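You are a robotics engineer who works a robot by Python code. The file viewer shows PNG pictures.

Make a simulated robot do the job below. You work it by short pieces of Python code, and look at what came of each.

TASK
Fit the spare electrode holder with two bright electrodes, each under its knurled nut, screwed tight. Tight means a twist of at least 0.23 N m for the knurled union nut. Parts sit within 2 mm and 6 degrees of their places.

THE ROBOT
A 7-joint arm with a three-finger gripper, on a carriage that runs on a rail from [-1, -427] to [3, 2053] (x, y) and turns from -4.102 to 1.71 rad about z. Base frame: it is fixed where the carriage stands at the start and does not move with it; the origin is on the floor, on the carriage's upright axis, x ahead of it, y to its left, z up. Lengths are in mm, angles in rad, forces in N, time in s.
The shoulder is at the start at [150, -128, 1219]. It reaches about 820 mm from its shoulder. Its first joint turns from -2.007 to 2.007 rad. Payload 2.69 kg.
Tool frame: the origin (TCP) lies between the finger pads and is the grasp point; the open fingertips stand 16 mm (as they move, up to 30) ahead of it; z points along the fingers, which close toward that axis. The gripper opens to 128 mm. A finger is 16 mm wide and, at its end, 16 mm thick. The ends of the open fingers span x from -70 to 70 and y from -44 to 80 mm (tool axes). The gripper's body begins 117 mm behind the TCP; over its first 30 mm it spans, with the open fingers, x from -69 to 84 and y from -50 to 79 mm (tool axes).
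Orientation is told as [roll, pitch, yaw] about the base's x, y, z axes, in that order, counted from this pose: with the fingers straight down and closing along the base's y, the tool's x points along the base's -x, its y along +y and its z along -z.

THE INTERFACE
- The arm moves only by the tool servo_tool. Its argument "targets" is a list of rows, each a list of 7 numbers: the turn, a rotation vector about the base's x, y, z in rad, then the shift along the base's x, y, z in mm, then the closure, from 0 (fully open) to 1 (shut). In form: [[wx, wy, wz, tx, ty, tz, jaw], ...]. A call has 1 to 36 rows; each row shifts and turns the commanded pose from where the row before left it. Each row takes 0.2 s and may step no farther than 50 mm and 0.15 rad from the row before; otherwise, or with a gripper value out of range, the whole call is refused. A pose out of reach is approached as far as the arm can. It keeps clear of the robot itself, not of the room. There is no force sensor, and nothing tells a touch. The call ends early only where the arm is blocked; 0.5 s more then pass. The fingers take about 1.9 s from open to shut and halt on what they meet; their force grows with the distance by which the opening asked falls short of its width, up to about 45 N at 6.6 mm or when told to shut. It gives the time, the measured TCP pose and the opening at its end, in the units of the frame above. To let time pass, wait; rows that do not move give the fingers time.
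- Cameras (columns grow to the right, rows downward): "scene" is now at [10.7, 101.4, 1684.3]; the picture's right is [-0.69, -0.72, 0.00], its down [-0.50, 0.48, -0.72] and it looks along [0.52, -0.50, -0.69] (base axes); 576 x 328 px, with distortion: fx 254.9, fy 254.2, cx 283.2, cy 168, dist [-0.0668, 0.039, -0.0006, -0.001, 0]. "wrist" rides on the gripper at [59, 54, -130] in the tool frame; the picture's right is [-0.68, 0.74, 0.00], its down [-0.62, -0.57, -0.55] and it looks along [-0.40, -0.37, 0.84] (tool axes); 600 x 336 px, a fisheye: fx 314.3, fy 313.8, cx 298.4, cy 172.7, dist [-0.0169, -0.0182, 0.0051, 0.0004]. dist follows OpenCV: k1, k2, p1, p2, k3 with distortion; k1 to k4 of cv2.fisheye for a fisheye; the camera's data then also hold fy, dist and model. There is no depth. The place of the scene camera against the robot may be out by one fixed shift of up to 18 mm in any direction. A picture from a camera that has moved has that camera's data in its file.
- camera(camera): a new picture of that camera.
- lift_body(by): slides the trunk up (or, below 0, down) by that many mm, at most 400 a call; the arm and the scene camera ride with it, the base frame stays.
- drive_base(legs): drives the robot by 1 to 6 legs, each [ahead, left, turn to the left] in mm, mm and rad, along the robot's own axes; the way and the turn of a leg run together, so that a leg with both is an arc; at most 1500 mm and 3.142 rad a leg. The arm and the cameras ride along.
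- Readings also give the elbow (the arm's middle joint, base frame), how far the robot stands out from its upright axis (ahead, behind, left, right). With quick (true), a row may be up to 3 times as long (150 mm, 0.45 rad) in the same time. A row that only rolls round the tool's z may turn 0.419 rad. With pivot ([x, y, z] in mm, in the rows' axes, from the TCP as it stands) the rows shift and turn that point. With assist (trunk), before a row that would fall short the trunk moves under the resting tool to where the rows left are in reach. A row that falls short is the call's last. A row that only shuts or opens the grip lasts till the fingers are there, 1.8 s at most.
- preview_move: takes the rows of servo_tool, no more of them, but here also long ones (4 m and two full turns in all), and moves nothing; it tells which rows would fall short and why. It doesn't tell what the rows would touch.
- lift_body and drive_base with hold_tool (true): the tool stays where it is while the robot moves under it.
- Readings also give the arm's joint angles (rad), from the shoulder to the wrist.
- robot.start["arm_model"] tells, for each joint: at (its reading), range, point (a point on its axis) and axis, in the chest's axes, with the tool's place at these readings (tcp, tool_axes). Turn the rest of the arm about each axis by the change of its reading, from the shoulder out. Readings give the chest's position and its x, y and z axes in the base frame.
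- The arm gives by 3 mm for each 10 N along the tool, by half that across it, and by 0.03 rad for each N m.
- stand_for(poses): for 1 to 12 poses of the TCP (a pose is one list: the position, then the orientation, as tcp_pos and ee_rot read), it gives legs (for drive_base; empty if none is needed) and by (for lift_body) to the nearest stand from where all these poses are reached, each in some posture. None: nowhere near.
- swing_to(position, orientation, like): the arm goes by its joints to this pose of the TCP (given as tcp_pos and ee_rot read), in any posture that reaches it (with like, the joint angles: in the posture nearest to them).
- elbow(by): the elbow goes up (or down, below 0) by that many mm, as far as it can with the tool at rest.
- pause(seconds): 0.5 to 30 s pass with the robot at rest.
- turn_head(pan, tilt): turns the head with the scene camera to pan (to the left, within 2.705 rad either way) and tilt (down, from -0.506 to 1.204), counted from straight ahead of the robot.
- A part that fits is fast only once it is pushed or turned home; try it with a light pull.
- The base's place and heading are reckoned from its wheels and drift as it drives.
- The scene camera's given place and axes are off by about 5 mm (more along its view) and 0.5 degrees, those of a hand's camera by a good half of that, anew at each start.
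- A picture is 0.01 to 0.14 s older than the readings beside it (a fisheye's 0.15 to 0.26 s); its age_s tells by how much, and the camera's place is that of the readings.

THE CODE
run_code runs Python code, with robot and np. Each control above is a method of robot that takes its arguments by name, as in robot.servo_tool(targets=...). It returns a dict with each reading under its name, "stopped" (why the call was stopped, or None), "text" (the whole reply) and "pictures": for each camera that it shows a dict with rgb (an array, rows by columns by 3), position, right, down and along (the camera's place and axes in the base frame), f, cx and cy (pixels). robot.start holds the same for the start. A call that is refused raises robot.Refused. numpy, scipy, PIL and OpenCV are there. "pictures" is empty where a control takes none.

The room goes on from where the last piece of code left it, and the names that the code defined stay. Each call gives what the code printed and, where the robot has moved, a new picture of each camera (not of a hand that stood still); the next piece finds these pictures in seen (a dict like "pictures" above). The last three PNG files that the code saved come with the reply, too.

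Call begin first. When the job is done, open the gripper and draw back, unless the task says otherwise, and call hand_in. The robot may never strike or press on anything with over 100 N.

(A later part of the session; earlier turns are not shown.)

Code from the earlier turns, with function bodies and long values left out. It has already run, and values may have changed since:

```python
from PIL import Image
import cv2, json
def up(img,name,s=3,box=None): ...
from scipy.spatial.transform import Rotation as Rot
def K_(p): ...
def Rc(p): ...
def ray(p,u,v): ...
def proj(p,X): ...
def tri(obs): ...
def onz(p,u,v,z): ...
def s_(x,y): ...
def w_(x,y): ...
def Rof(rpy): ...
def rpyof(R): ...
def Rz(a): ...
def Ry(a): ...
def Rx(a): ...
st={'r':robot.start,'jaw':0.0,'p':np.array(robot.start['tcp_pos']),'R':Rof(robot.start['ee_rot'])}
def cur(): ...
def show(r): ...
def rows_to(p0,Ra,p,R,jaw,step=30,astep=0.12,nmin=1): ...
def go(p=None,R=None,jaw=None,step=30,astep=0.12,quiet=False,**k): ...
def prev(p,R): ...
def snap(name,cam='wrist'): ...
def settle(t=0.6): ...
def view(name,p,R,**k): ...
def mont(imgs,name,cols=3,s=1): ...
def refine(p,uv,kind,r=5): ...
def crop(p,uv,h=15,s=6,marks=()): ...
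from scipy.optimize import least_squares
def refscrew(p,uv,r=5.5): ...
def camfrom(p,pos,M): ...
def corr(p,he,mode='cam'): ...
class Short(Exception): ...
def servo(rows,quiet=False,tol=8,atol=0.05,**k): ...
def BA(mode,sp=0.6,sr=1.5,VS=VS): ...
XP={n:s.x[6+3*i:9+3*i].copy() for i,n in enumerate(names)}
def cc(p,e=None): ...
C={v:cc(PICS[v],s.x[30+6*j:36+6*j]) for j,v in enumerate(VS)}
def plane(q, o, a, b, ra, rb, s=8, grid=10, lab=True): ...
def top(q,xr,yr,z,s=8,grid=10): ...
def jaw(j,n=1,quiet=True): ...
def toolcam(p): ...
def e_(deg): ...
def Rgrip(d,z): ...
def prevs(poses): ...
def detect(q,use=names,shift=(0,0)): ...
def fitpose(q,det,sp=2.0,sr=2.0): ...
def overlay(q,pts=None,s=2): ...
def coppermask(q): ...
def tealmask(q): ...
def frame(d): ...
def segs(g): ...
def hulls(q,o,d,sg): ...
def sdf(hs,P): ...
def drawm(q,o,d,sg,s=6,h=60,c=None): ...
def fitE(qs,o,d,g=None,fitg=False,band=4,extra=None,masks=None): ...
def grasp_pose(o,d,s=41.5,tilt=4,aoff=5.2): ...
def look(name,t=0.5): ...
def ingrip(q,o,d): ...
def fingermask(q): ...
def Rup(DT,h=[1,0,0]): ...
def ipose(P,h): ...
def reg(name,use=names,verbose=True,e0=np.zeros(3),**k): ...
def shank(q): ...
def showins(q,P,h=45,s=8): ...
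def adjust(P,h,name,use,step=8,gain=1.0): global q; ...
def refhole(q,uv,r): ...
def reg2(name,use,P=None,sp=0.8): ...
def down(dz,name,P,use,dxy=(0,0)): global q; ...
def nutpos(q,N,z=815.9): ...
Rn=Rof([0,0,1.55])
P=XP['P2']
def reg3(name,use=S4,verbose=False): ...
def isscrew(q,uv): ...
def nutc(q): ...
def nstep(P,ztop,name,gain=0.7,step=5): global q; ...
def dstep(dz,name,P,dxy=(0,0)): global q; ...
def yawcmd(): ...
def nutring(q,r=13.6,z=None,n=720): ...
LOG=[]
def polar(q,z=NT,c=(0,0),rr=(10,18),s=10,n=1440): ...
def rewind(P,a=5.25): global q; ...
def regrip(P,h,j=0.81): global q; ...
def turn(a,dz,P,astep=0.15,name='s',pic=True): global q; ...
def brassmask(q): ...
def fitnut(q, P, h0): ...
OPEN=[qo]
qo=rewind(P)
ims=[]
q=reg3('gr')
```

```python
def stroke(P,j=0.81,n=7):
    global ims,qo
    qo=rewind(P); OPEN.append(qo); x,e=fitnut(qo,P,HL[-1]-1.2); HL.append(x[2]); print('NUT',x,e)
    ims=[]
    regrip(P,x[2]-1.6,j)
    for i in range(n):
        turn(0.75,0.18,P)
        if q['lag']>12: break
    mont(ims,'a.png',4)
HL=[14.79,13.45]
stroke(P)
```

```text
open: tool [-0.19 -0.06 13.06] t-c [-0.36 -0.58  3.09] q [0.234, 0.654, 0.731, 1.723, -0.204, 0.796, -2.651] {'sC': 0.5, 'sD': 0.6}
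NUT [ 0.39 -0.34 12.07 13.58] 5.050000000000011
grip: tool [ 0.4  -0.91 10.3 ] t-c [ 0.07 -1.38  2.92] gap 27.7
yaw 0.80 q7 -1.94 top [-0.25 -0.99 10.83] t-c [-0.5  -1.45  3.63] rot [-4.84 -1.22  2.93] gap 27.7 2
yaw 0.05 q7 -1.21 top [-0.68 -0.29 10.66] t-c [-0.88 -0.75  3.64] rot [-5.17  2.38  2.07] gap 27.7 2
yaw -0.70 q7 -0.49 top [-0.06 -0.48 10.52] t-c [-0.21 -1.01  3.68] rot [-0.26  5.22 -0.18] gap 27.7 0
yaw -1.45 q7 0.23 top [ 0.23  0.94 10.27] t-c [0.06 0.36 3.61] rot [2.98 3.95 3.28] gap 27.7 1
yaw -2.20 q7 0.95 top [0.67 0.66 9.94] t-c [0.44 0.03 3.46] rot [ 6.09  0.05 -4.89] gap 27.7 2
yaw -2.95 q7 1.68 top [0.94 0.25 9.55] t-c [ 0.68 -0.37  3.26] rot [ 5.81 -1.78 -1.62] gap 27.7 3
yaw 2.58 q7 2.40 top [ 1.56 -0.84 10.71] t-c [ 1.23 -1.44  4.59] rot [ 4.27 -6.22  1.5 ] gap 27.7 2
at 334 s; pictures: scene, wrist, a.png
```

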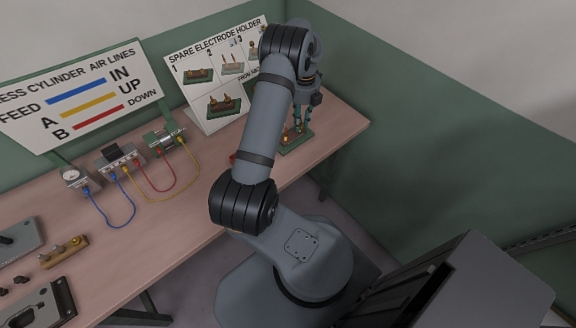

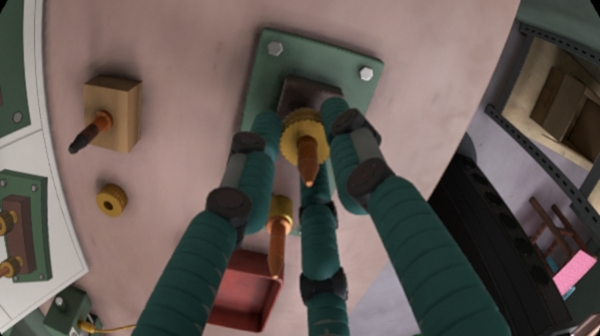

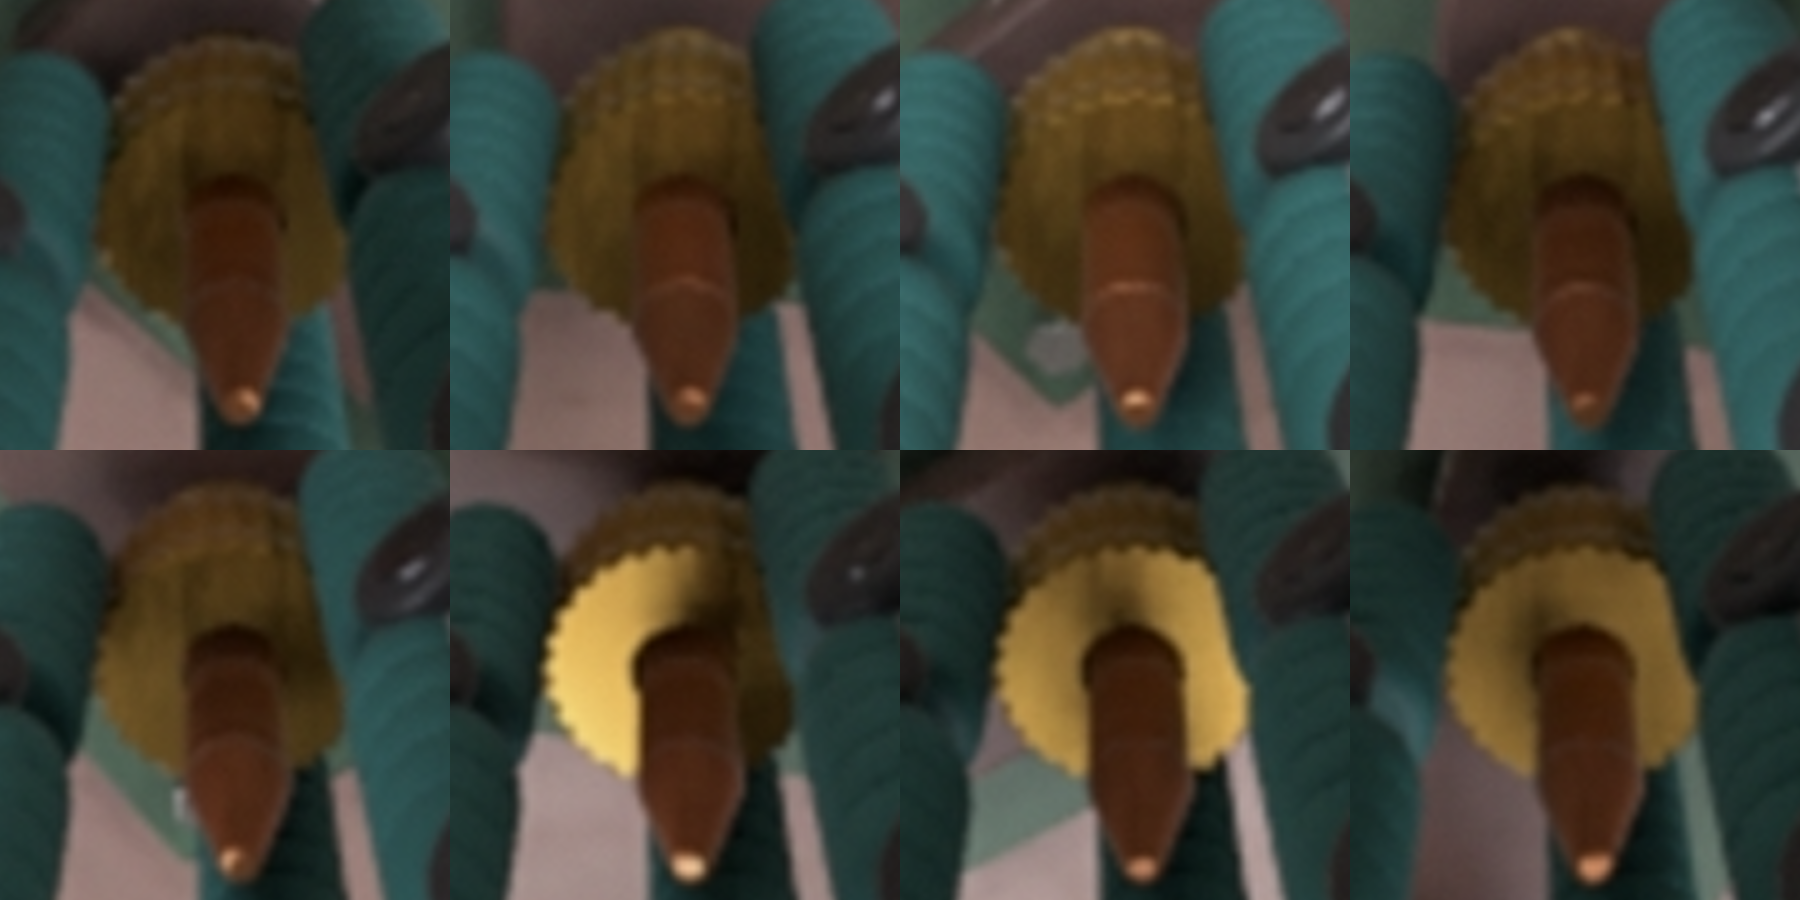

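```python
stroke(P)
```

```text
open: tool [-0.02 -0.22 10.15] t-c [-0.32 -0.78  4.03] q [0.251, 0.634, 0.73, 1.726, -0.202, 0.798, -2.648] {'sC': 0.4, 'sD': 0.3}
NUT [ 0.19 -0.17 10.83 13.54] 5.150000000000006
grip: tool [-0.29 -0.29  8.38] t-c [-0.54 -0.99  3.18] gap 26.9
yaw 0.80 q7 -1.95 top [-0.26  0.28  8.73] t-c [-0.45 -0.42  3.71] rot [2.54 3.26 4.48] gap 26.9 2
yaw 0.05 q7 -1.23 top [-0.17  0.77  9.1 ] t-c [-0.44  0.09  4.27] rot [ 0.91 -1.66  0.57] gap 26.9 2
yaw -0.70 q7 -0.50 top [ 0.47 -0.42  9.4 ] t-c [ 0.24 -1.17  4.74] rot [ 5.05  0.76 -4.26] gap 26.9 0
yaw -1.45 q7 0.23 top [1.16 0.26 8.92] t-c [ 0.93 -0.45  4.44] rot [ 2.38  1.08 -2.42] gap 27.4 1
yaw -2.20 q7 0.94 top [ 1.03 -0.49  8.86] t-c [ 0.78 -1.21  4.56] rot [ 3.35 -0.49  1.91] gap 27.5 2
yaw -2.95 q7 1.68 top [ 0.2  -0.69  8.47] t-c [-0.01 -1.42  4.35] rot [3.75 2.58 3.07] gap 27.5 3
yaw 2.58 q7 2.41 top [ 0.12 -0.75  9.76] t-c [-0.14 -1.46  5.82] rot [ 2.39 -0.94  4.85] gap 27.5 2
at 359 s; pictures: scene, wrist, a.png
```

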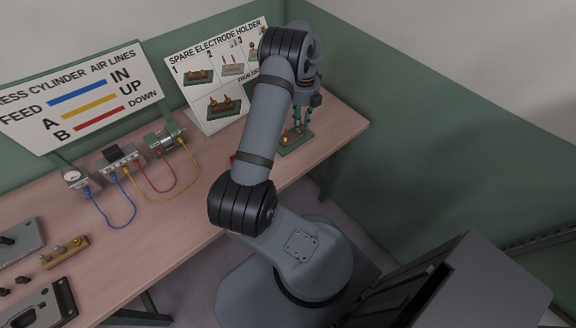

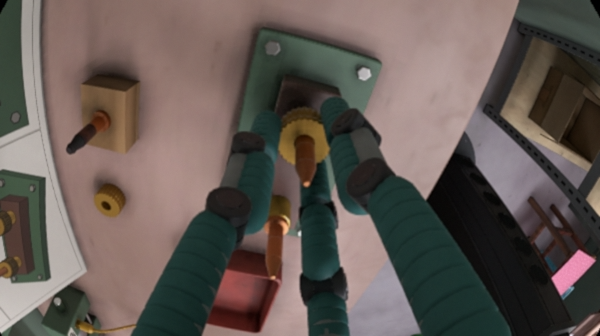

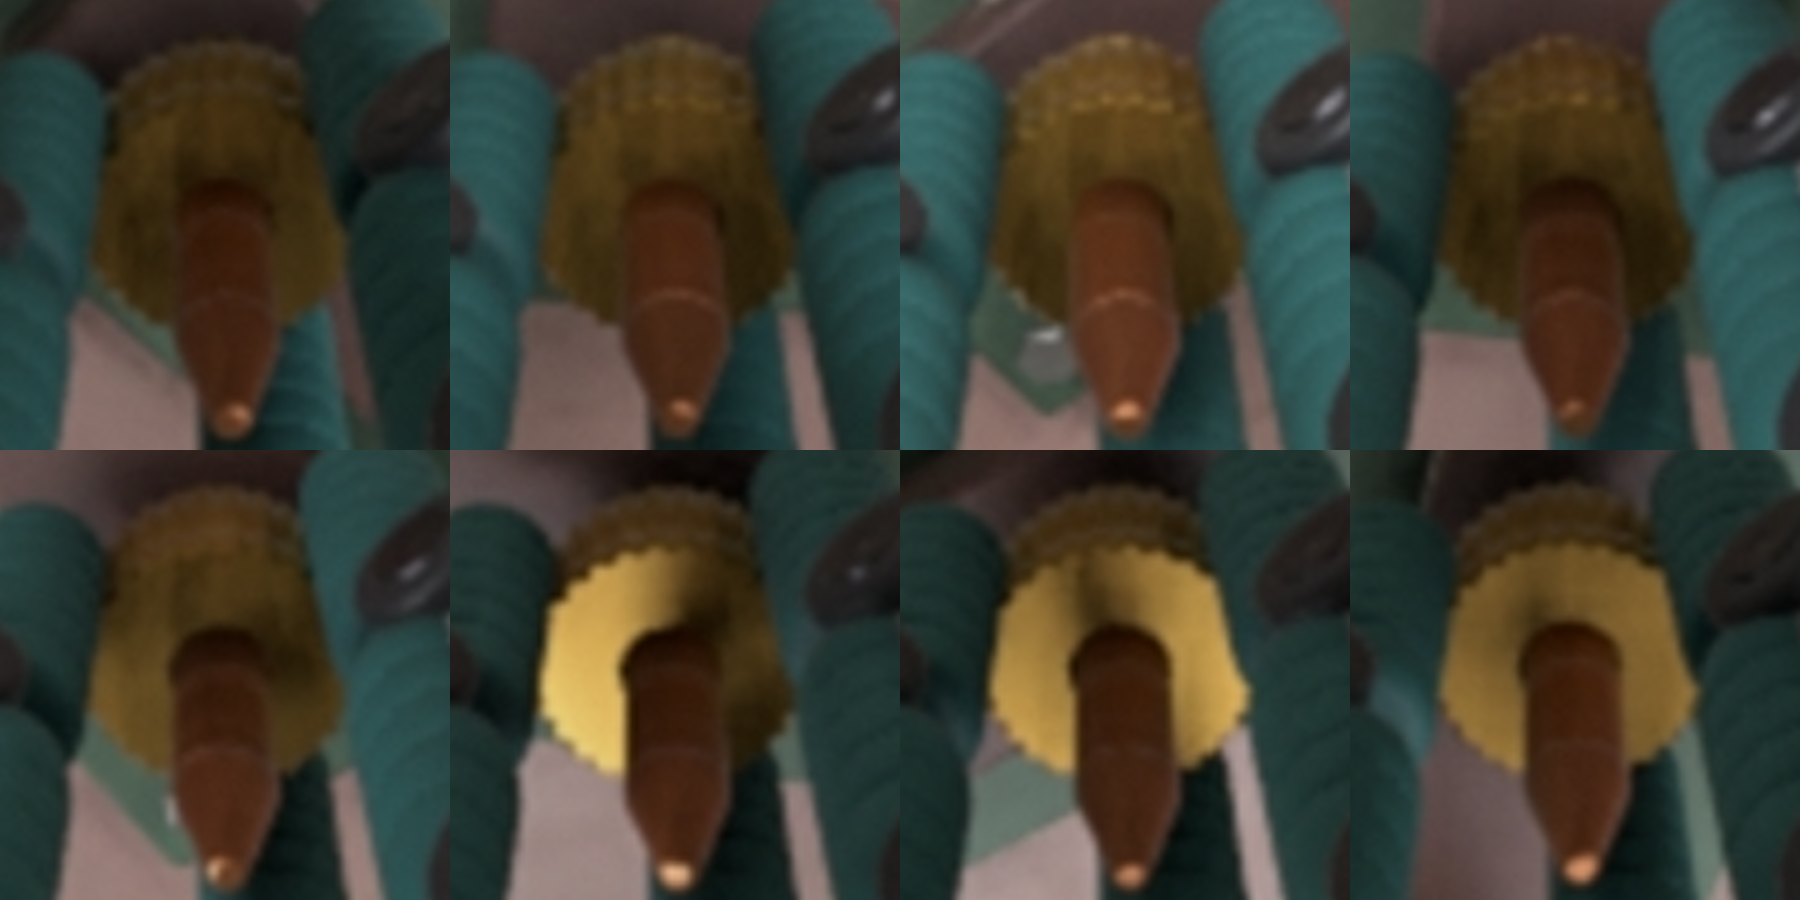

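```python
Image.fromarray(np.vstack([polar(x,z=14.6,rr=(10,19),s=12) for x in [C['gr']]+LOG[-7:]])).save('a.png')
qo=rewind(P); OPEN.append(qo); x,e=fitnut(qo,P,HL[-1]-1.2); HL.append(x[2]); print('NUT',x,e,HL)
```

```text
open: tool [ 0.27 -0.44  9.49] t-c [-0.05 -1.04  5.55] q [0.206, 0.689, 0.752, 1.71, -0.204, 0.782, -2.649] {'sC': 0.3, 'sD': 0.4}
NUT [ 0.44 -0.39  9.71 13.54] 4.599999999999994 [14.79, 13.45, np.float64(12.072109635778881), np.float64(10.831660636627653), np.float64(9.707523213218293)]
at 368 s; pictures: scene, wrist, a.png
```

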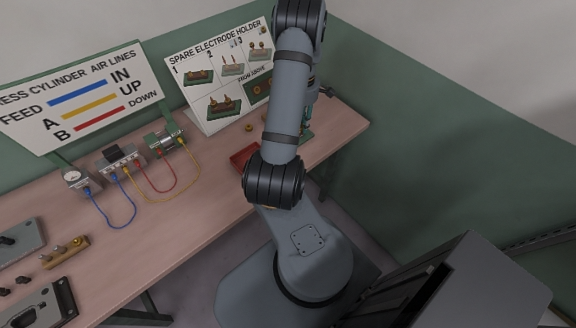

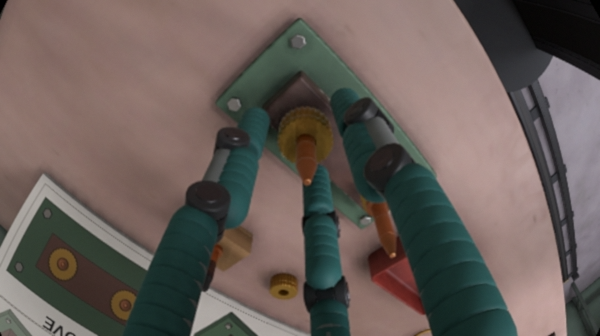

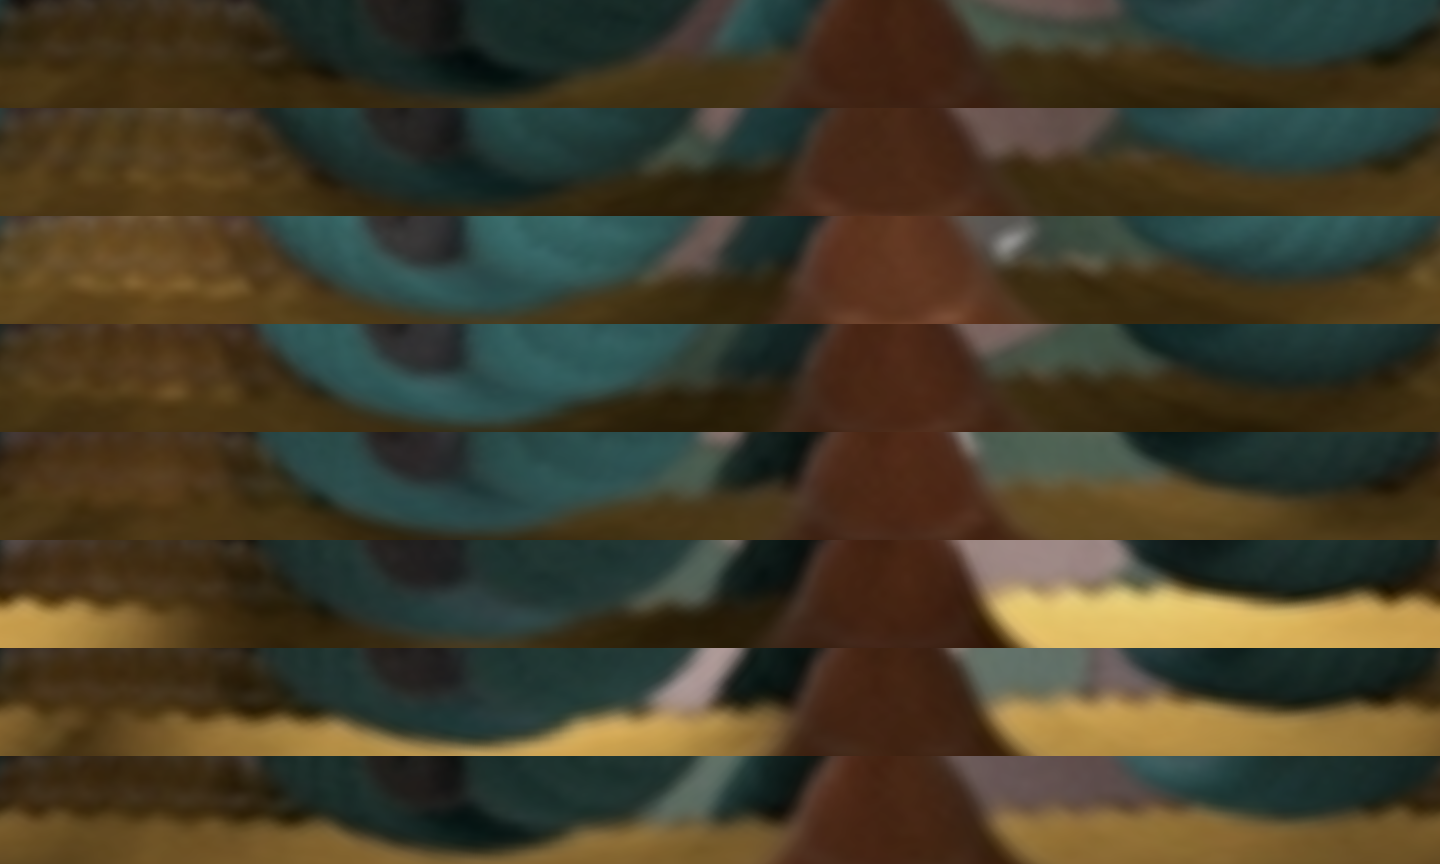

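```python
def phase(q,z=14.6):
    pl=polar(q,z=z,rr=(12.5,16.5),s=10).astype(float); a=np.arange(1440)*2*np.pi/1440
    f=(pl[...,1]-pl[...,2]).mean(0)/ (pl[...,1]+pl[...,2]+10).mean(0)
    out=[]
    for lo,hi in [(244,279),(168,198)]:
        k=(a>np.radians(lo))&(a<np.radians(hi)); y=f[k]-np.polyval(np.polyfit(a[k],f[k],2),a[k]); c=(y*np.hanning(k.sum())*np.exp(-36j*a[k])).sum()/k.sum()*4
        out+= [np.degrees(-np.angle(c))/36,abs(c)*100]
    return np.array(out)
for x_ in [C['gr']]+LOG[-7:]: print(phase(x_))
ims=[]; n0=len(LOG)
regrip(P,x[2]-1.6)
print(phase(q))
for i in range(12):
    turn(0.44,0.08,P); print('     phase',phase(q))
    if q['lag']>12: break
Image.fromarray(np.vstack([polar(x_,z=14.6,rr=(11,18),s=12) for x_ in [C['gr']]+LOG[n0:]])).save('a.png')
```

```text
[-3.97  1.23  3.11  0.41]
[-4.16  1.35  1.95  0.53]
[-2.96  1.22  2.42  1.05]
[-3.11  1.37  1.04  0.6 ]
[-3.13  0.7   1.67  1.14]
[-3.04  0.15  1.36  1.5 ]
[-4.49  0.42  3.21  1.26]
[ 3.97  0.67 -4.86  0.39]
grip: tool [0.81 0.07 7.3 ] t-c [ 0.64 -0.8   4.74] gap 27.5
[-4.55  0.76 -3.69  1.01]
yaw 1.11 q7 -2.23 top [ 0.7  -0.2   7.93] t-c [ 0.64 -1.07  5.46] rot [-3.68  1.2   4.76] gap 28.2 3
     phase [ 2.4   0.65 -4.96  0.82]
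yaw 0.67 q7 -1.81 top [-0.43 -0.74  8.21] t-c [-0.59 -1.57  5.82] rot [-6.1  -4.23  3.73] gap 27.6 2
     phase [ 3.97  0.62 -0.62  0.5 ]
yaw 0.23 q7 -1.38 top [0.48 0.25 7.94] t-c [ 0.4  -0.64  5.62] rot [-2.35  0.79  3.09] gap 27.6 2
     phase [1.16 1.23 2.72 0.61]
yaw -0.21 q7 -0.97 top [-0.06 -0.85  8.21] t-c [-0.17 -1.79  5.97] rot [ 0.09 -1.11  3.14] gap 27.6 2
     phase [ 3.94  0.64 -1.52  1.38]
yaw -0.65 q7 -0.54 top [0.61 0.23 8.25] t-c [ 0.48 -0.71  6.09] rot [ 0.42 -2.85  0.31] gap 27.6 0
     phase [-1.28  1.39  2.36  1.16]
yaw -1.09 q7 -0.13 top [-0.38 -0.08  9.  ] t-c [-0.4  -1.03  6.93] rot [0.71 4.39 2.09] gap 27.6 0
     phase [3.2  0.72 3.87 0.36]
yaw -1.53 q7 0.29 top [0.89 0.45 7.72] t-c [ 0.75 -0.47  5.72] rot [-0.62 -3.2   1.08] gap 27.6 1
     phase [-4.9   0.84  0.21  0.46]
yaw -1.97 q7 0.72 top [0.09 0.69 8.02] t-c [-0.01 -0.32  6.1 ] rot [ 4.48 -1.01  4.78] gap 27.7 3
     phase [3.96 0.47 4.63 0.79]
yaw -2.41 q7 1.15 top [ 0.21 -0.62  8.39] t-c [ 0.08 -1.58  6.55] rot [ 1.89 -2.48  5.07] gap 27.4 2
     phase [-3.12  0.19  2.68  1.07]
yaw -2.85 q7 1.57 top [0.96 0.2  7.91] t-c [ 0.8  -0.85  6.16] rot [ 7.8  -4.53  5.08] gap 27.4 2
     phase [2.88 0.45 3.81 1.63]
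yaw 2.99 q7 2.02 top [-0.14  0.22  7.54] t-c [-0.11 -0.77  5.87] rot [3.7  7.41 4.72] gap 27.4 3
     phase [-2.34  0.56  3.45  1.24]
yaw 2.55 q7 2.43 top [ 0.67 -0.77  8.54] t-c [ 0.5  -1.7   6.95] rot [-0.34 -5.66  7.18] gap 27.4 2
     phase [-4.6   0.52 -1.59  0.13]
at 389 s; pictures: scene, wrist, a.png
```

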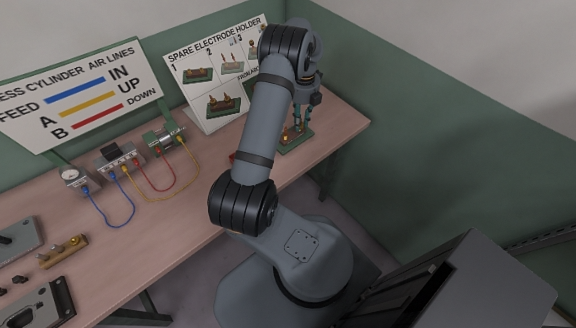

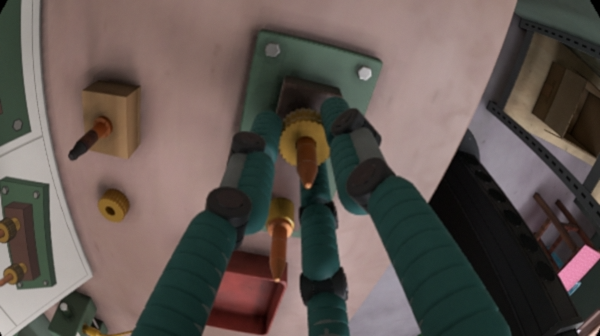

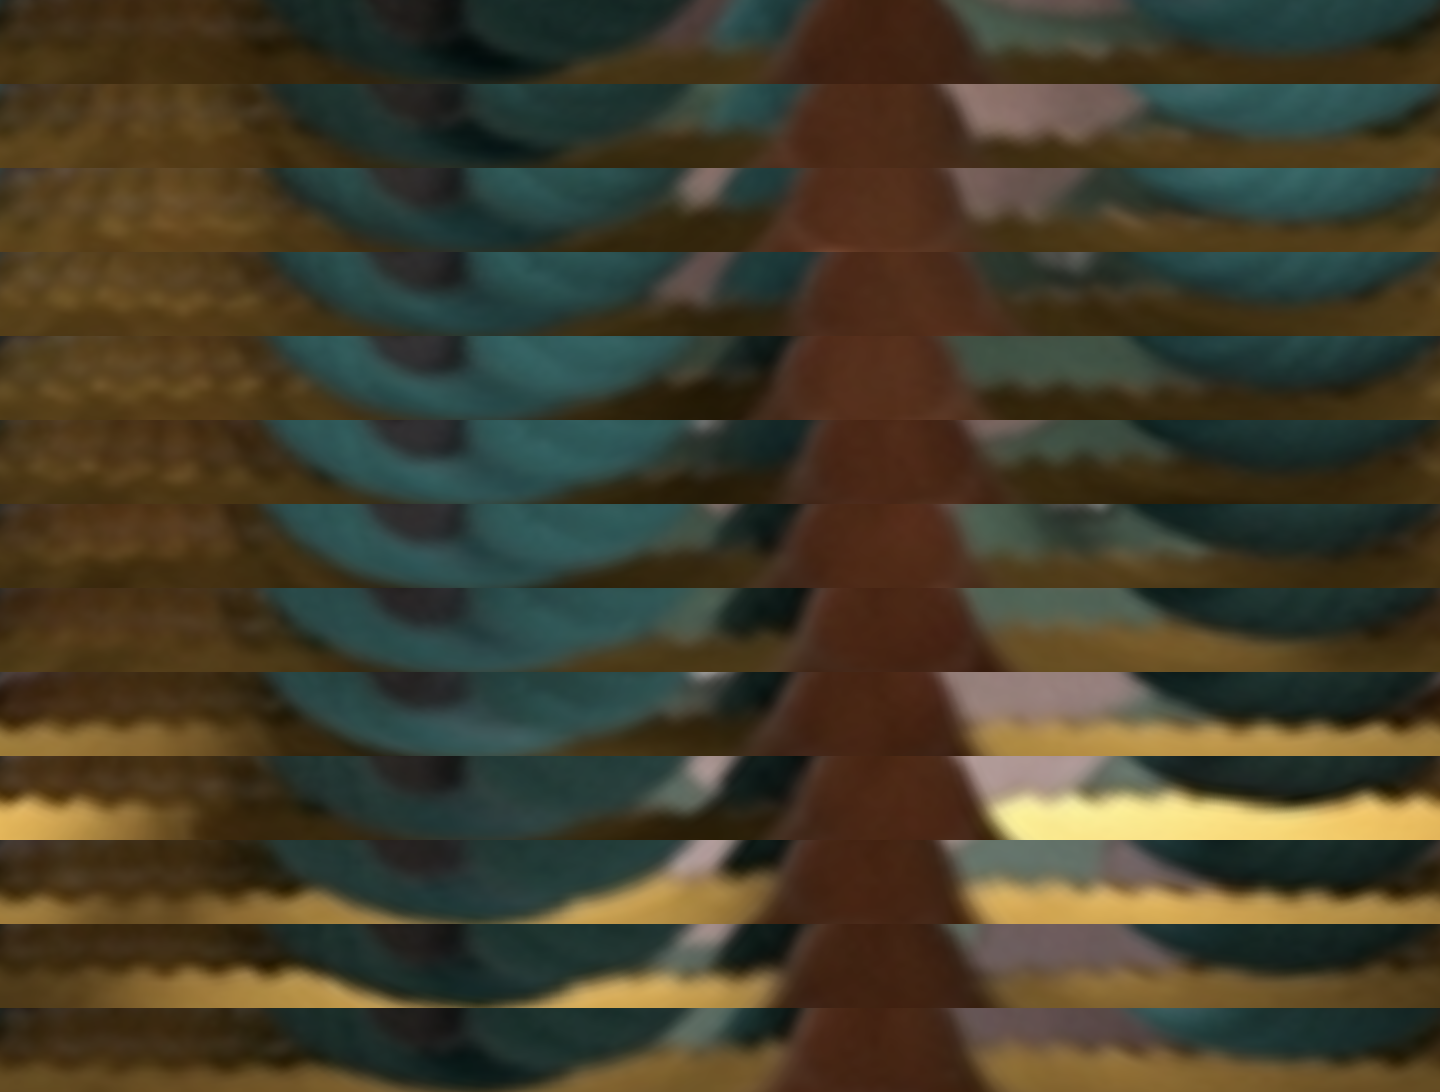

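```python
qo=rewind(P,1.2); w0=Rot.from_matrix(qo['R']@st['R'].T).as_rotvec()*1000; print('free lag',w0)
def phase2(q,z=14.6,secs=((5,55),(246,278))):
    pl=polar(q,z=z,rr=(12.0,16.5),s=10).astype(float); a=np.arange(1440)*2*np.pi/1440
    f=(pl[...,1]-pl[...,2]).mean(0); out=[]
    for lo,hi in secs:
        k=(a>np.radians(lo))&(a<np.radians(hi)); y=f[k]-np.polyval(np.polyfit(a[k],f[k],2),a[k]); c=(y*np.hanning(k.sum())*np.exp(-36j*a[k])).sum()/k.sum()*4
        out+= [np.degrees(-np.angle(c))/36,abs(c)]
    return np.array(out)
ims=[]; n0=len(LOG)
regrip(P,6.5,1.0); jaw(1.0); look('gr'); q=reg3('gr'); print('gap',st['r']['finger_gap'],phase2(q),Rot.from_matrix(q['R']@st['R'].T).as_rotvec()*1000)
for i in range(12):
    turn(0.04,0.0,P); print('     phase',phase2(q))
    if q['lag']>30: break
Image.fromarray(np.vstack([polar(x_,z=14.0,rr=(11,18),s=12) for x_ in [C['gr']]+LOG[n0:]])).save('a.png')
```

```text
open: tool [-0.5   0.01  8.65] t-c [-0.6  -0.94  7.06] q [-0.161, 1.143, 0.871, 1.405, -0.269, 1.012, 1.274] {'sB': 0.1, 'sD': 0.1}
free lag [ 0.84 -0.46  0.43]
STOPPED/SHORT 8.10528464077416 0.003605550859438678 clock: 394.3
tcp_pos: [460.3, -542.6, 872.8]
ee_rot: [0.0, -0.002, -2.527]
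finger_gap: 27.6
joint angles: [-0.159, 1.141, 0.878, 1.401, -0.269, 1.011, 1.274]
elbow: [348.7, -376.0, 1280.3]
joints allow a turn about the tool's z of: [1.745, -4.538]
trunk travel left (down, up): [-738.0, 252.0]
robot x, y, heading: [-2.1, -201.4, -0.0]
stands out: [567.0, 219.0, 2462.0, 438.0]
chest position: [1.2, -199.4, 1120.7]
chest axes: [[1.0, -0.0011, 0.0001], [0.0011, 1.0, -0.0001], [-0.0001, 0.0001, 1.0]]
head pan, tilt: [-0.7, 0.998]
Traceback (most recent call last):
  File "code55", line 11, in <module>
    regrip(P,6.5,1.0); jaw(1.0); look('gr'); q=reg3('gr'); print('gap',st['r']['finger_gap'],phase2(q),Rot.from_matrix(q['R']@st['R'].T).as_rotvec()*1000)
    ~~~~~~^^^^^^^^^^^
  File "code48", line 5, in regrip
    go(st['p']+dv,step=3,quiet=True); jaw(j); look('gr'); q=reg3('gr'); print('grip: tool',nutc(q)-P,'t-c',q['tcp']-st['p'],'gap',st['r']['finger_gap'])
                                      ~~~^^^
  File "code11", line 4, in jaw
    return servo([[0,0,0,0,0,0,float(j)]]*n,quiet)
  File "code9", line 13, in servo
    print('STOPPED/SHORT',e,a,r['text']); st['p'],st['R']=cur(); raise Short()
                                                                 ^^^^^^^^^^^^^
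Short
at 394 s; pictures: scene, wrist
```

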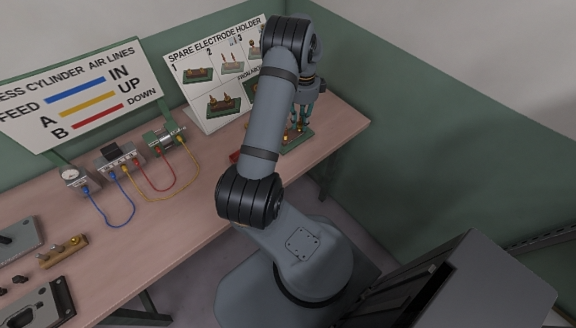

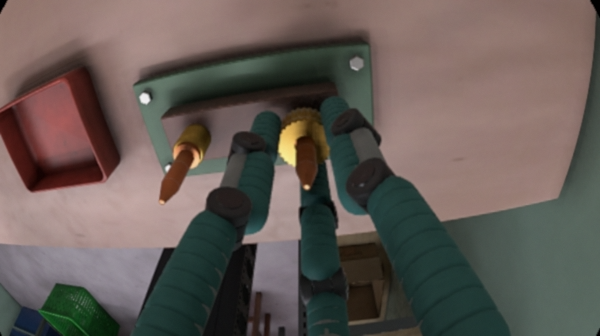

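```python
st['R']=Rof([0,0,-2.53]); st['p']=np.array([461.0,-542.0,872.5]); st['jaw']=1.0
def rows_to(p0,Ra,p,R,jaw,step=30,astep=0.12,nmin=1):
    dp=np.array(p,float)-p0; w=Rot.from_matrix(R@Ra.T).as_rotvec()
    n=int(max(nmin,np.ceil(np.linalg.norm(dp)/step),np.ceil(np.linalg.norm(w)/astep)))
    cum=np.round(np.outer(np.arange(n+1)/n,dp),1); D=np.round(np.diff(cum,axis=0),1)
    return [[*map(float,w/n),*map(float,D[i]),float(jaw)] for i in range(n)]
def turn(a,dz,P,astep=0.15,name='s',pic=True):
    global q
    n=int(np.ceil(abs(a)/astep-1e-9)); D=np.round(np.diff(np.round(np.arange(n+1)/n*dz,1)),1)
    servo([[0,0,-a/n,0,0,-float(D[i]),st['jaw']] for i in range(n)],quiet=True,tol=12,atol=0.12)
    r_=st['r']; lag0=(r_['ee_rot'][2]-yawcmd()+np.pi)%(2*np.pi)-np.pi
    look(name); q=reg3(name); w=Rot.from_matrix(q['R']@st['R'].T).as_rotvec()*1000; rr=st['r']
    print('yaw %.2f q7 %.3f'%(yawcmd(),rr['joint angles'][6]),'top',nutc(q)-P,'t-c',q['tcp']-st['p'],'rot',w,'lag0 %.0f'%(lag0*1000),'gap',rr['finger_gap'],len(q['det']))
    if pic: ims.append(crop(q,(305,145),45,5))
    LOG.append(q); q['lag']=w[2]; return q
ims=[]; n0=len(LOG)
jaw(1.0); look('gr'); q=reg3('gr'); print('gap',st['r']['finger_gap'],phase2(q),Rot.from_matrix(q['R']@st['R'].T).as_rotvec()*1000)
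for i in range(12):
    turn(0.04,0.0,P); print('     phase',phase2(q))
    if q['lag']>30: break
Image.fromarray(np.vstack([polar(x_,z=14.0,rr=(11,18),s=12) for x_ in [C['gr']]+LOG[n0:]])).save('a.png')
```

```text
gap 27.6 [-3.43  0.57 -0.33  1.2 ] [1.3  1.23 2.61]
yaw -2.57 q7 1.297 top [-0.31 -0.22  6.34] t-c [ 0.41  0.4  -0.39] rot [ 4.56  2.9  21.54] lag0 25 gap 27.6 2
     phase [-3.44  0.62 -1.16  2.04]
yaw -2.61 q7 1.339 top [-0.35  0.05  6.38] t-c [ 0.4   0.67 -0.35] rot [ 4.83  4.16 20.08] lag0 23 gap 27.6 2
     phase [ 4.92  0.55 -3.68  1.49]
yaw -2.65 q7 1.374 top [-0.18  0.08  6.45] t-c [ 0.56  0.73 -0.28] rot [ 3.02  3.97 23.13] lag0 27 gap 27.6 2
     phase [3.6  0.48 4.26 1.28]
yaw -2.69 q7 1.412 top [-0.02  0.26  6.34] t-c [ 0.73  0.92 -0.39] rot [ 2.49  4.74 25.7 ] lag0 33 gap 27.6 2
     phase [3.11 0.39 2.61 1.59]
yaw -2.73 q7 1.452 top [0.3  0.41 5.96] t-c [ 1.07  1.07 -0.77] rot [ 2.74  6.02 25.86] lag0 38 gap 27.6 2
     phase [ 0.49  0.08 -0.83  1.75]
yaw -2.77 q7 1.491 top [0.51 0.47 6.11] t-c [ 1.28  1.09 -0.62] rot [ 4.86  6.08 26.94] lag0 36 gap 27.6 2
     phase [ 0.57  0.1  -3.78  1.94]
yaw -2.81 q7 1.529 top [0.78 0.45 6.11] t-c [ 1.46  1.11 -0.62] rot [ 2.85  0.58 24.66] lag0 29 gap 27.6 2
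     phase [0.48 0.15 4.5  1.66]
yaw -2.85 q7 1.571 top [0.84 0.29 5.99] t-c [ 1.51  0.95 -0.74] rot [ 2.94 -0.33 18.01] lag0 25 gap 27.6 2
     phase [-3.15  0.05  1.83  1.4 ]
yaw -2.89 q7 1.604 top [0.69 0.6  5.34] t-c [ 1.37  1.24 -1.39] rot [ 3.87 -0.33 23.49] lag0 29 gap 27.6 3
     phase [-2.72  0.42  0.76  1.41]
yaw -2.93 q7 1.646 top [0.63 0.28 5.5 ] t-c [ 1.29  0.93 -1.23] rot [ 2.96 -1.21 20.14] lag0 29 gap 27.6 3
     phase [-3.8   0.18 -0.99  1.6 ]
yaw -2.97 q7 1.689 top [ 0.74 -0.48  5.91] t-c [ 1.39  0.2  -0.82] rot [ 1.28 -1.51 15.96] lag0 24 gap 27.2 3
     phase [-0.35  0.13 -2.39  1.56]
yaw -3.01 q7 1.728 top [ 0.66 -0.86  6.08] t-c [ 1.32 -0.16 -0.65] rot [-0.45 -0.95 20.24] lag0 28 gap 27.2 3
     phase [-1.1   0.25 -3.41  1.18]
at 407 s; pictures: scene, wrist, a.png
```

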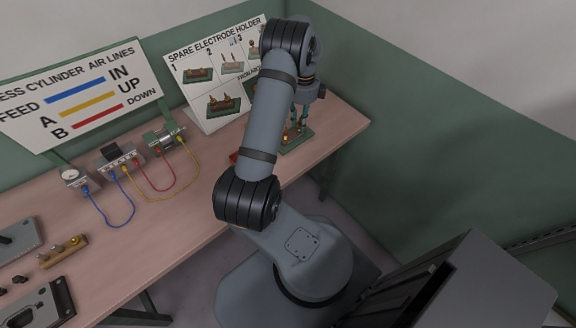

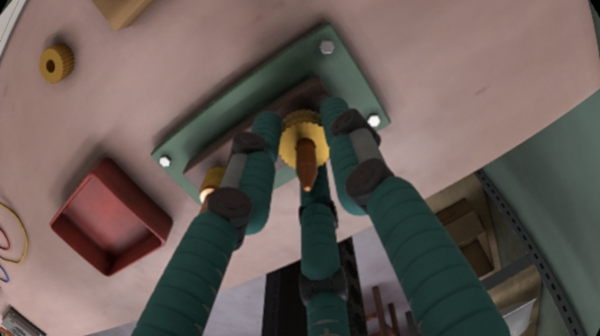

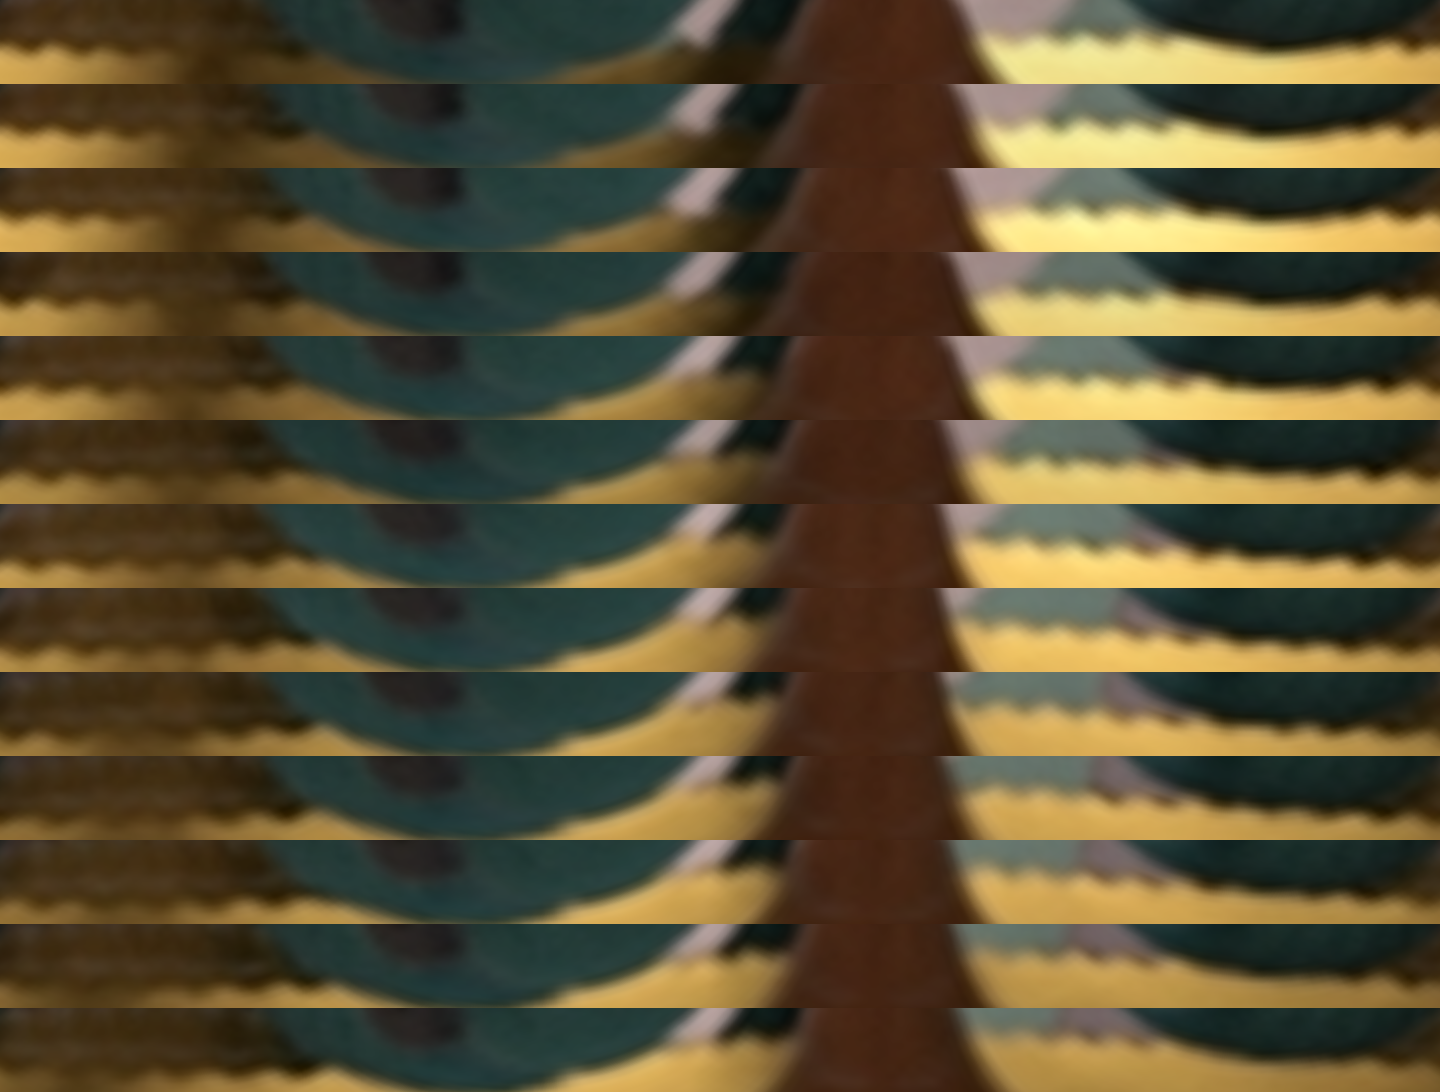

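```python
jaw(0.68); look('o'); q=reg3('o'); print('released lag',Rot.from_matrix(q['R']@st['R'].T).as_rotvec()*1000)
for i in range(4): turn(0.04,0,P)
print(fitnut(q,P,9.3))
go(st['p']+[0,0,85],step=15)
off=np.array([0.3,0.3,0])
N=XP['N2']
go([540,-450,960],Rof([0,0,-1.9]),step=25)
go(N+[0,0,100],Rof([0,0,-0.83]),step=25,jaw=0.62)
go(N+[0,0,55],step=15)
q=look('n0'); print(q['tcp']-st['p'],nutpos(q,N))
Image.fromarray(top(q,(585,640),(-440,-385),815.9,12,5)).save('a.png')
```

```text
released lag [ 1.51 -0.12  2.02]
yaw -3.05 q7 1.784 top [ 0.1  -0.2   4.55] t-c [ 0.76  0.48 -2.18] rot [ 1.18 -1.31  2.79] lag0 3 gap 41.2 2
yaw -3.09 q7 1.822 top [ 0.06 -0.57  4.5 ] t-c [ 0.72  0.13 -2.23] rot [-0.1  -1.55  3.21] lag0 2 gap 41.2 2
yaw -3.13 q7 1.859 top [-0.03 -0.22  4.5 ] t-c [ 0.63  0.49 -2.23] rot [-0.37 -1.46  5.78] lag0 6 gap 41.2 2
yaw 3.11 q7 1.901 top [-0.02 -0.32  4.92] t-c [ 0.64  0.37 -1.81] rot [ 0.29 -0.9   1.76] lag0 2 gap 41.2 2
(array([ 0.15,  0.17,  8.92, 13.39]), np.float64(4.550000000000011))
t 413.6 tcp [461.9, -542.2, 957.9] rot [0.002, 0.0, 3.115] gap 41.2 q [-0.154, 1.133, 0.737, 1.328, -0.351, 1.264, 1.836] stop None
t 416.2 tcp [541.3, -449.2, 959.3] rot [0.0, 0.0, -1.897] gap 41.2 q [-0.173, 0.878, 0.688, 1.417, -0.335, 1.218, 0.855] stop None
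t 418.6 tcp [612.8, -413.9, 913.3] rot [-0.002, -0.001, -0.826] gap 48.2 q [-0.051, 0.56, 0.85, 1.295, -0.321, 1.168, -0.003] stop None
t 419.8 tcp [613.4, -413.8, 870.7] rot [-0.003, 0.0, -0.829] gap 48.2 q [-0.068, 0.581, 0.937, 1.311, -0.283, 1.045, 0.033] stop None
[1.33 0.14 0.56] [ 611.92 -413.72  815.9 ]
at 420 s; pictures: scene, wrist, a.png
```

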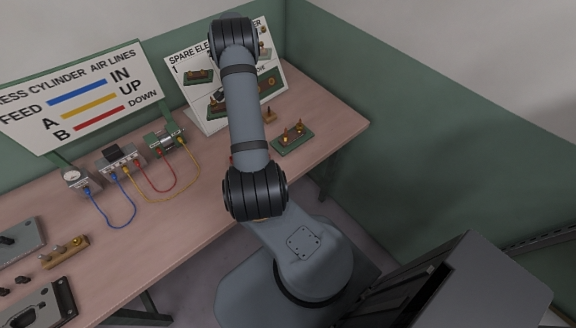

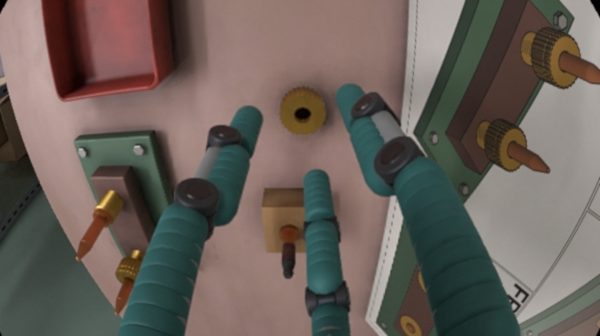

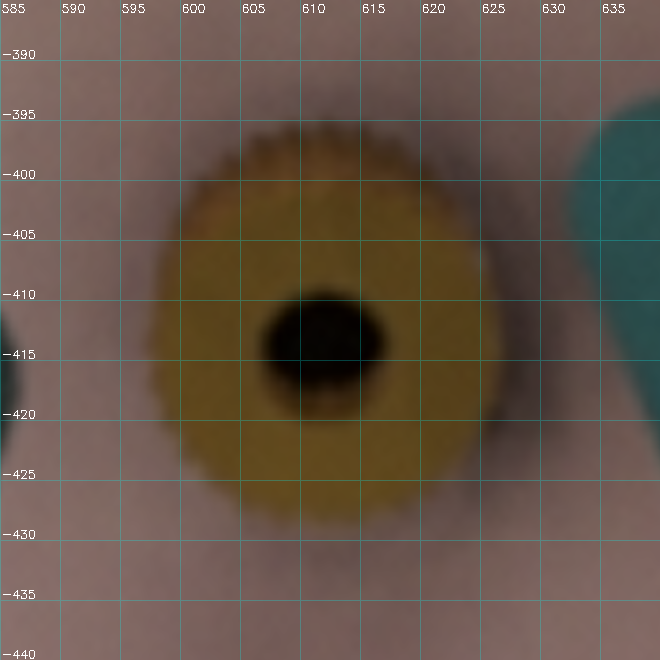

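```python
off=np.array([1.2,0.2,0.4]); N=np.array([611.9,-414.3,815.9])
go(N-off+[0,0,45],jaw=0.66,step=10,quiet=True); jaw(0.66)
go(np.r_[N[:2],831.6]-off,step=8)
q=look('n1'); print(q['tcp']-N)
jaw(0.81); qa=look('n2'); print(st['r']['finger_gap'],qa['tcp']-N)
go(st['p']+[0,0,15],step=5)
qb=look('n3'); print(st['r']['finger_gap'])
mont([crop(x,(305,150),75,4) for x in (q,qa,qb)],'a.png',3)
```

```text
t 422.5 tcp [611.0, -414.6, 831.7] rot [-0.003, 0.0, -0.829] gap 43.1 q [-0.077, 0.599, 1.025, 1.314, -0.25, 0.937, 0.058] stop None
[-0.77 -0.02 15.17]
27.3 [-0.67  0.02 15.13]
t 425.1 tcp [611.0, -414.7, 845.0] rot [-0.003, -0.002, -0.829] gap 27.3 q [-0.075, 0.597, 0.986, 1.326, -0.258, 0.967, 0.051] stop None
27.3
at 426 s; pictures: scene, wrist, a.png
```

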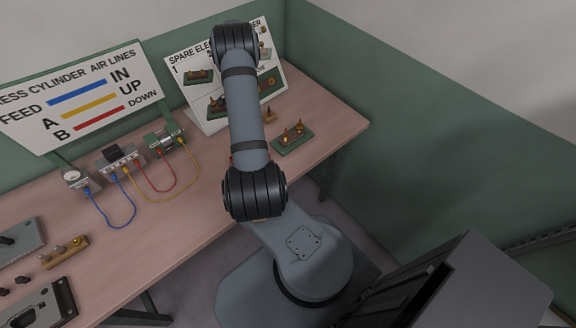

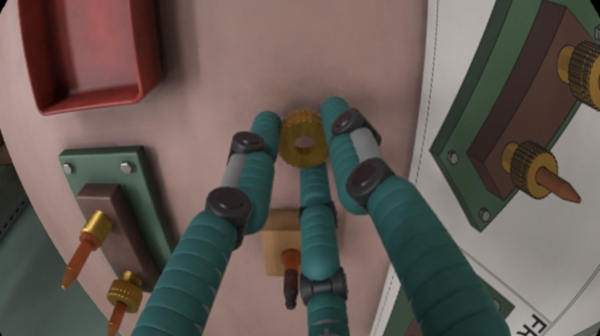

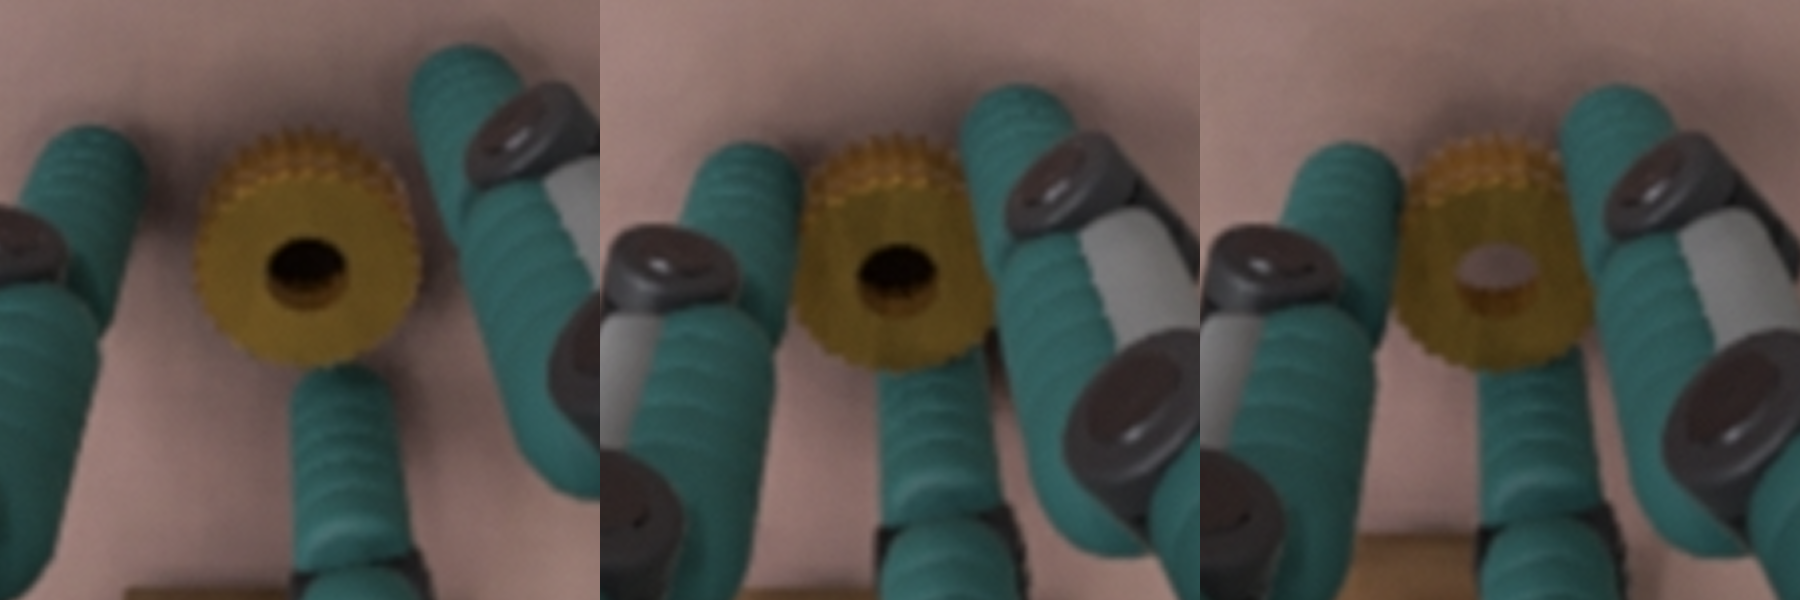

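```python
P=XP['P1']; off=np.array([0.5,0.2,0])
go(st['p']+[0,0,110],step=25)
go(np.r_[P[:2],960]-off,Rof([0,0,0.3]),step=25)
go(np.r_[P[:2],935]-off,Rn,step=15)
look('m0'); q=reg3('m0',verbose=True); print(nutc(q)-P,st['r']['joint angles'])
ims=[crop(q,(305,135),60,5)]
nstep(P,902,'m1',1.0)
nstep(P,891,'m2')
mont(ims,'a.png',3)
```

```text
t 426.9 tcp [610.5, -416.0, 954.2] rot [-0.001, -0.002, -0.829] gap 27.3 q [-0.005, 0.506, 0.771, 1.267, -0.365, 1.299, -0.037] stop None
t 429.4 tcp [461.0, -473.4, 959.9] rot [0.001, 0.003, 0.298] gap 27.3 q [0.127, 0.677, 0.457, 1.854, -0.26, 0.972, -1.36] stop None
t 432.0 tcp [461.4, -473.6, 934.0] rot [-0.004, -0.002, 1.551] gap 27.3 q [0.297, 0.443, 0.469, 1.969, -0.208, 0.817, -2.51] stop None
m0 [-0.18  0.47  0.54  0.02  0.09 -0.12] {'sA': 0.1, 'sD': 0.1}
[-0.07 -0.24 68.26] [0.297, 0.443, 0.468, 1.967, -0.211, 0.82, -2.51]
m1 nut top rel [ 0.17  0.56 53.26] true-cmd [0.52 0.6  0.33] gap 27.3 tilt [ 3.45 -0.85] {'sA': 0.1, 'sD': 0.1}
m2 nut top rel [ 0.76 -0.47 40.57] true-cmd [ 1.21 -0.03 -0.06] gap 27.3 tilt [ 3.21 -0.86] {'sA': 0.2, 'sD': 0.2}
at 436 s; pictures: scene, wrist, a.png
```

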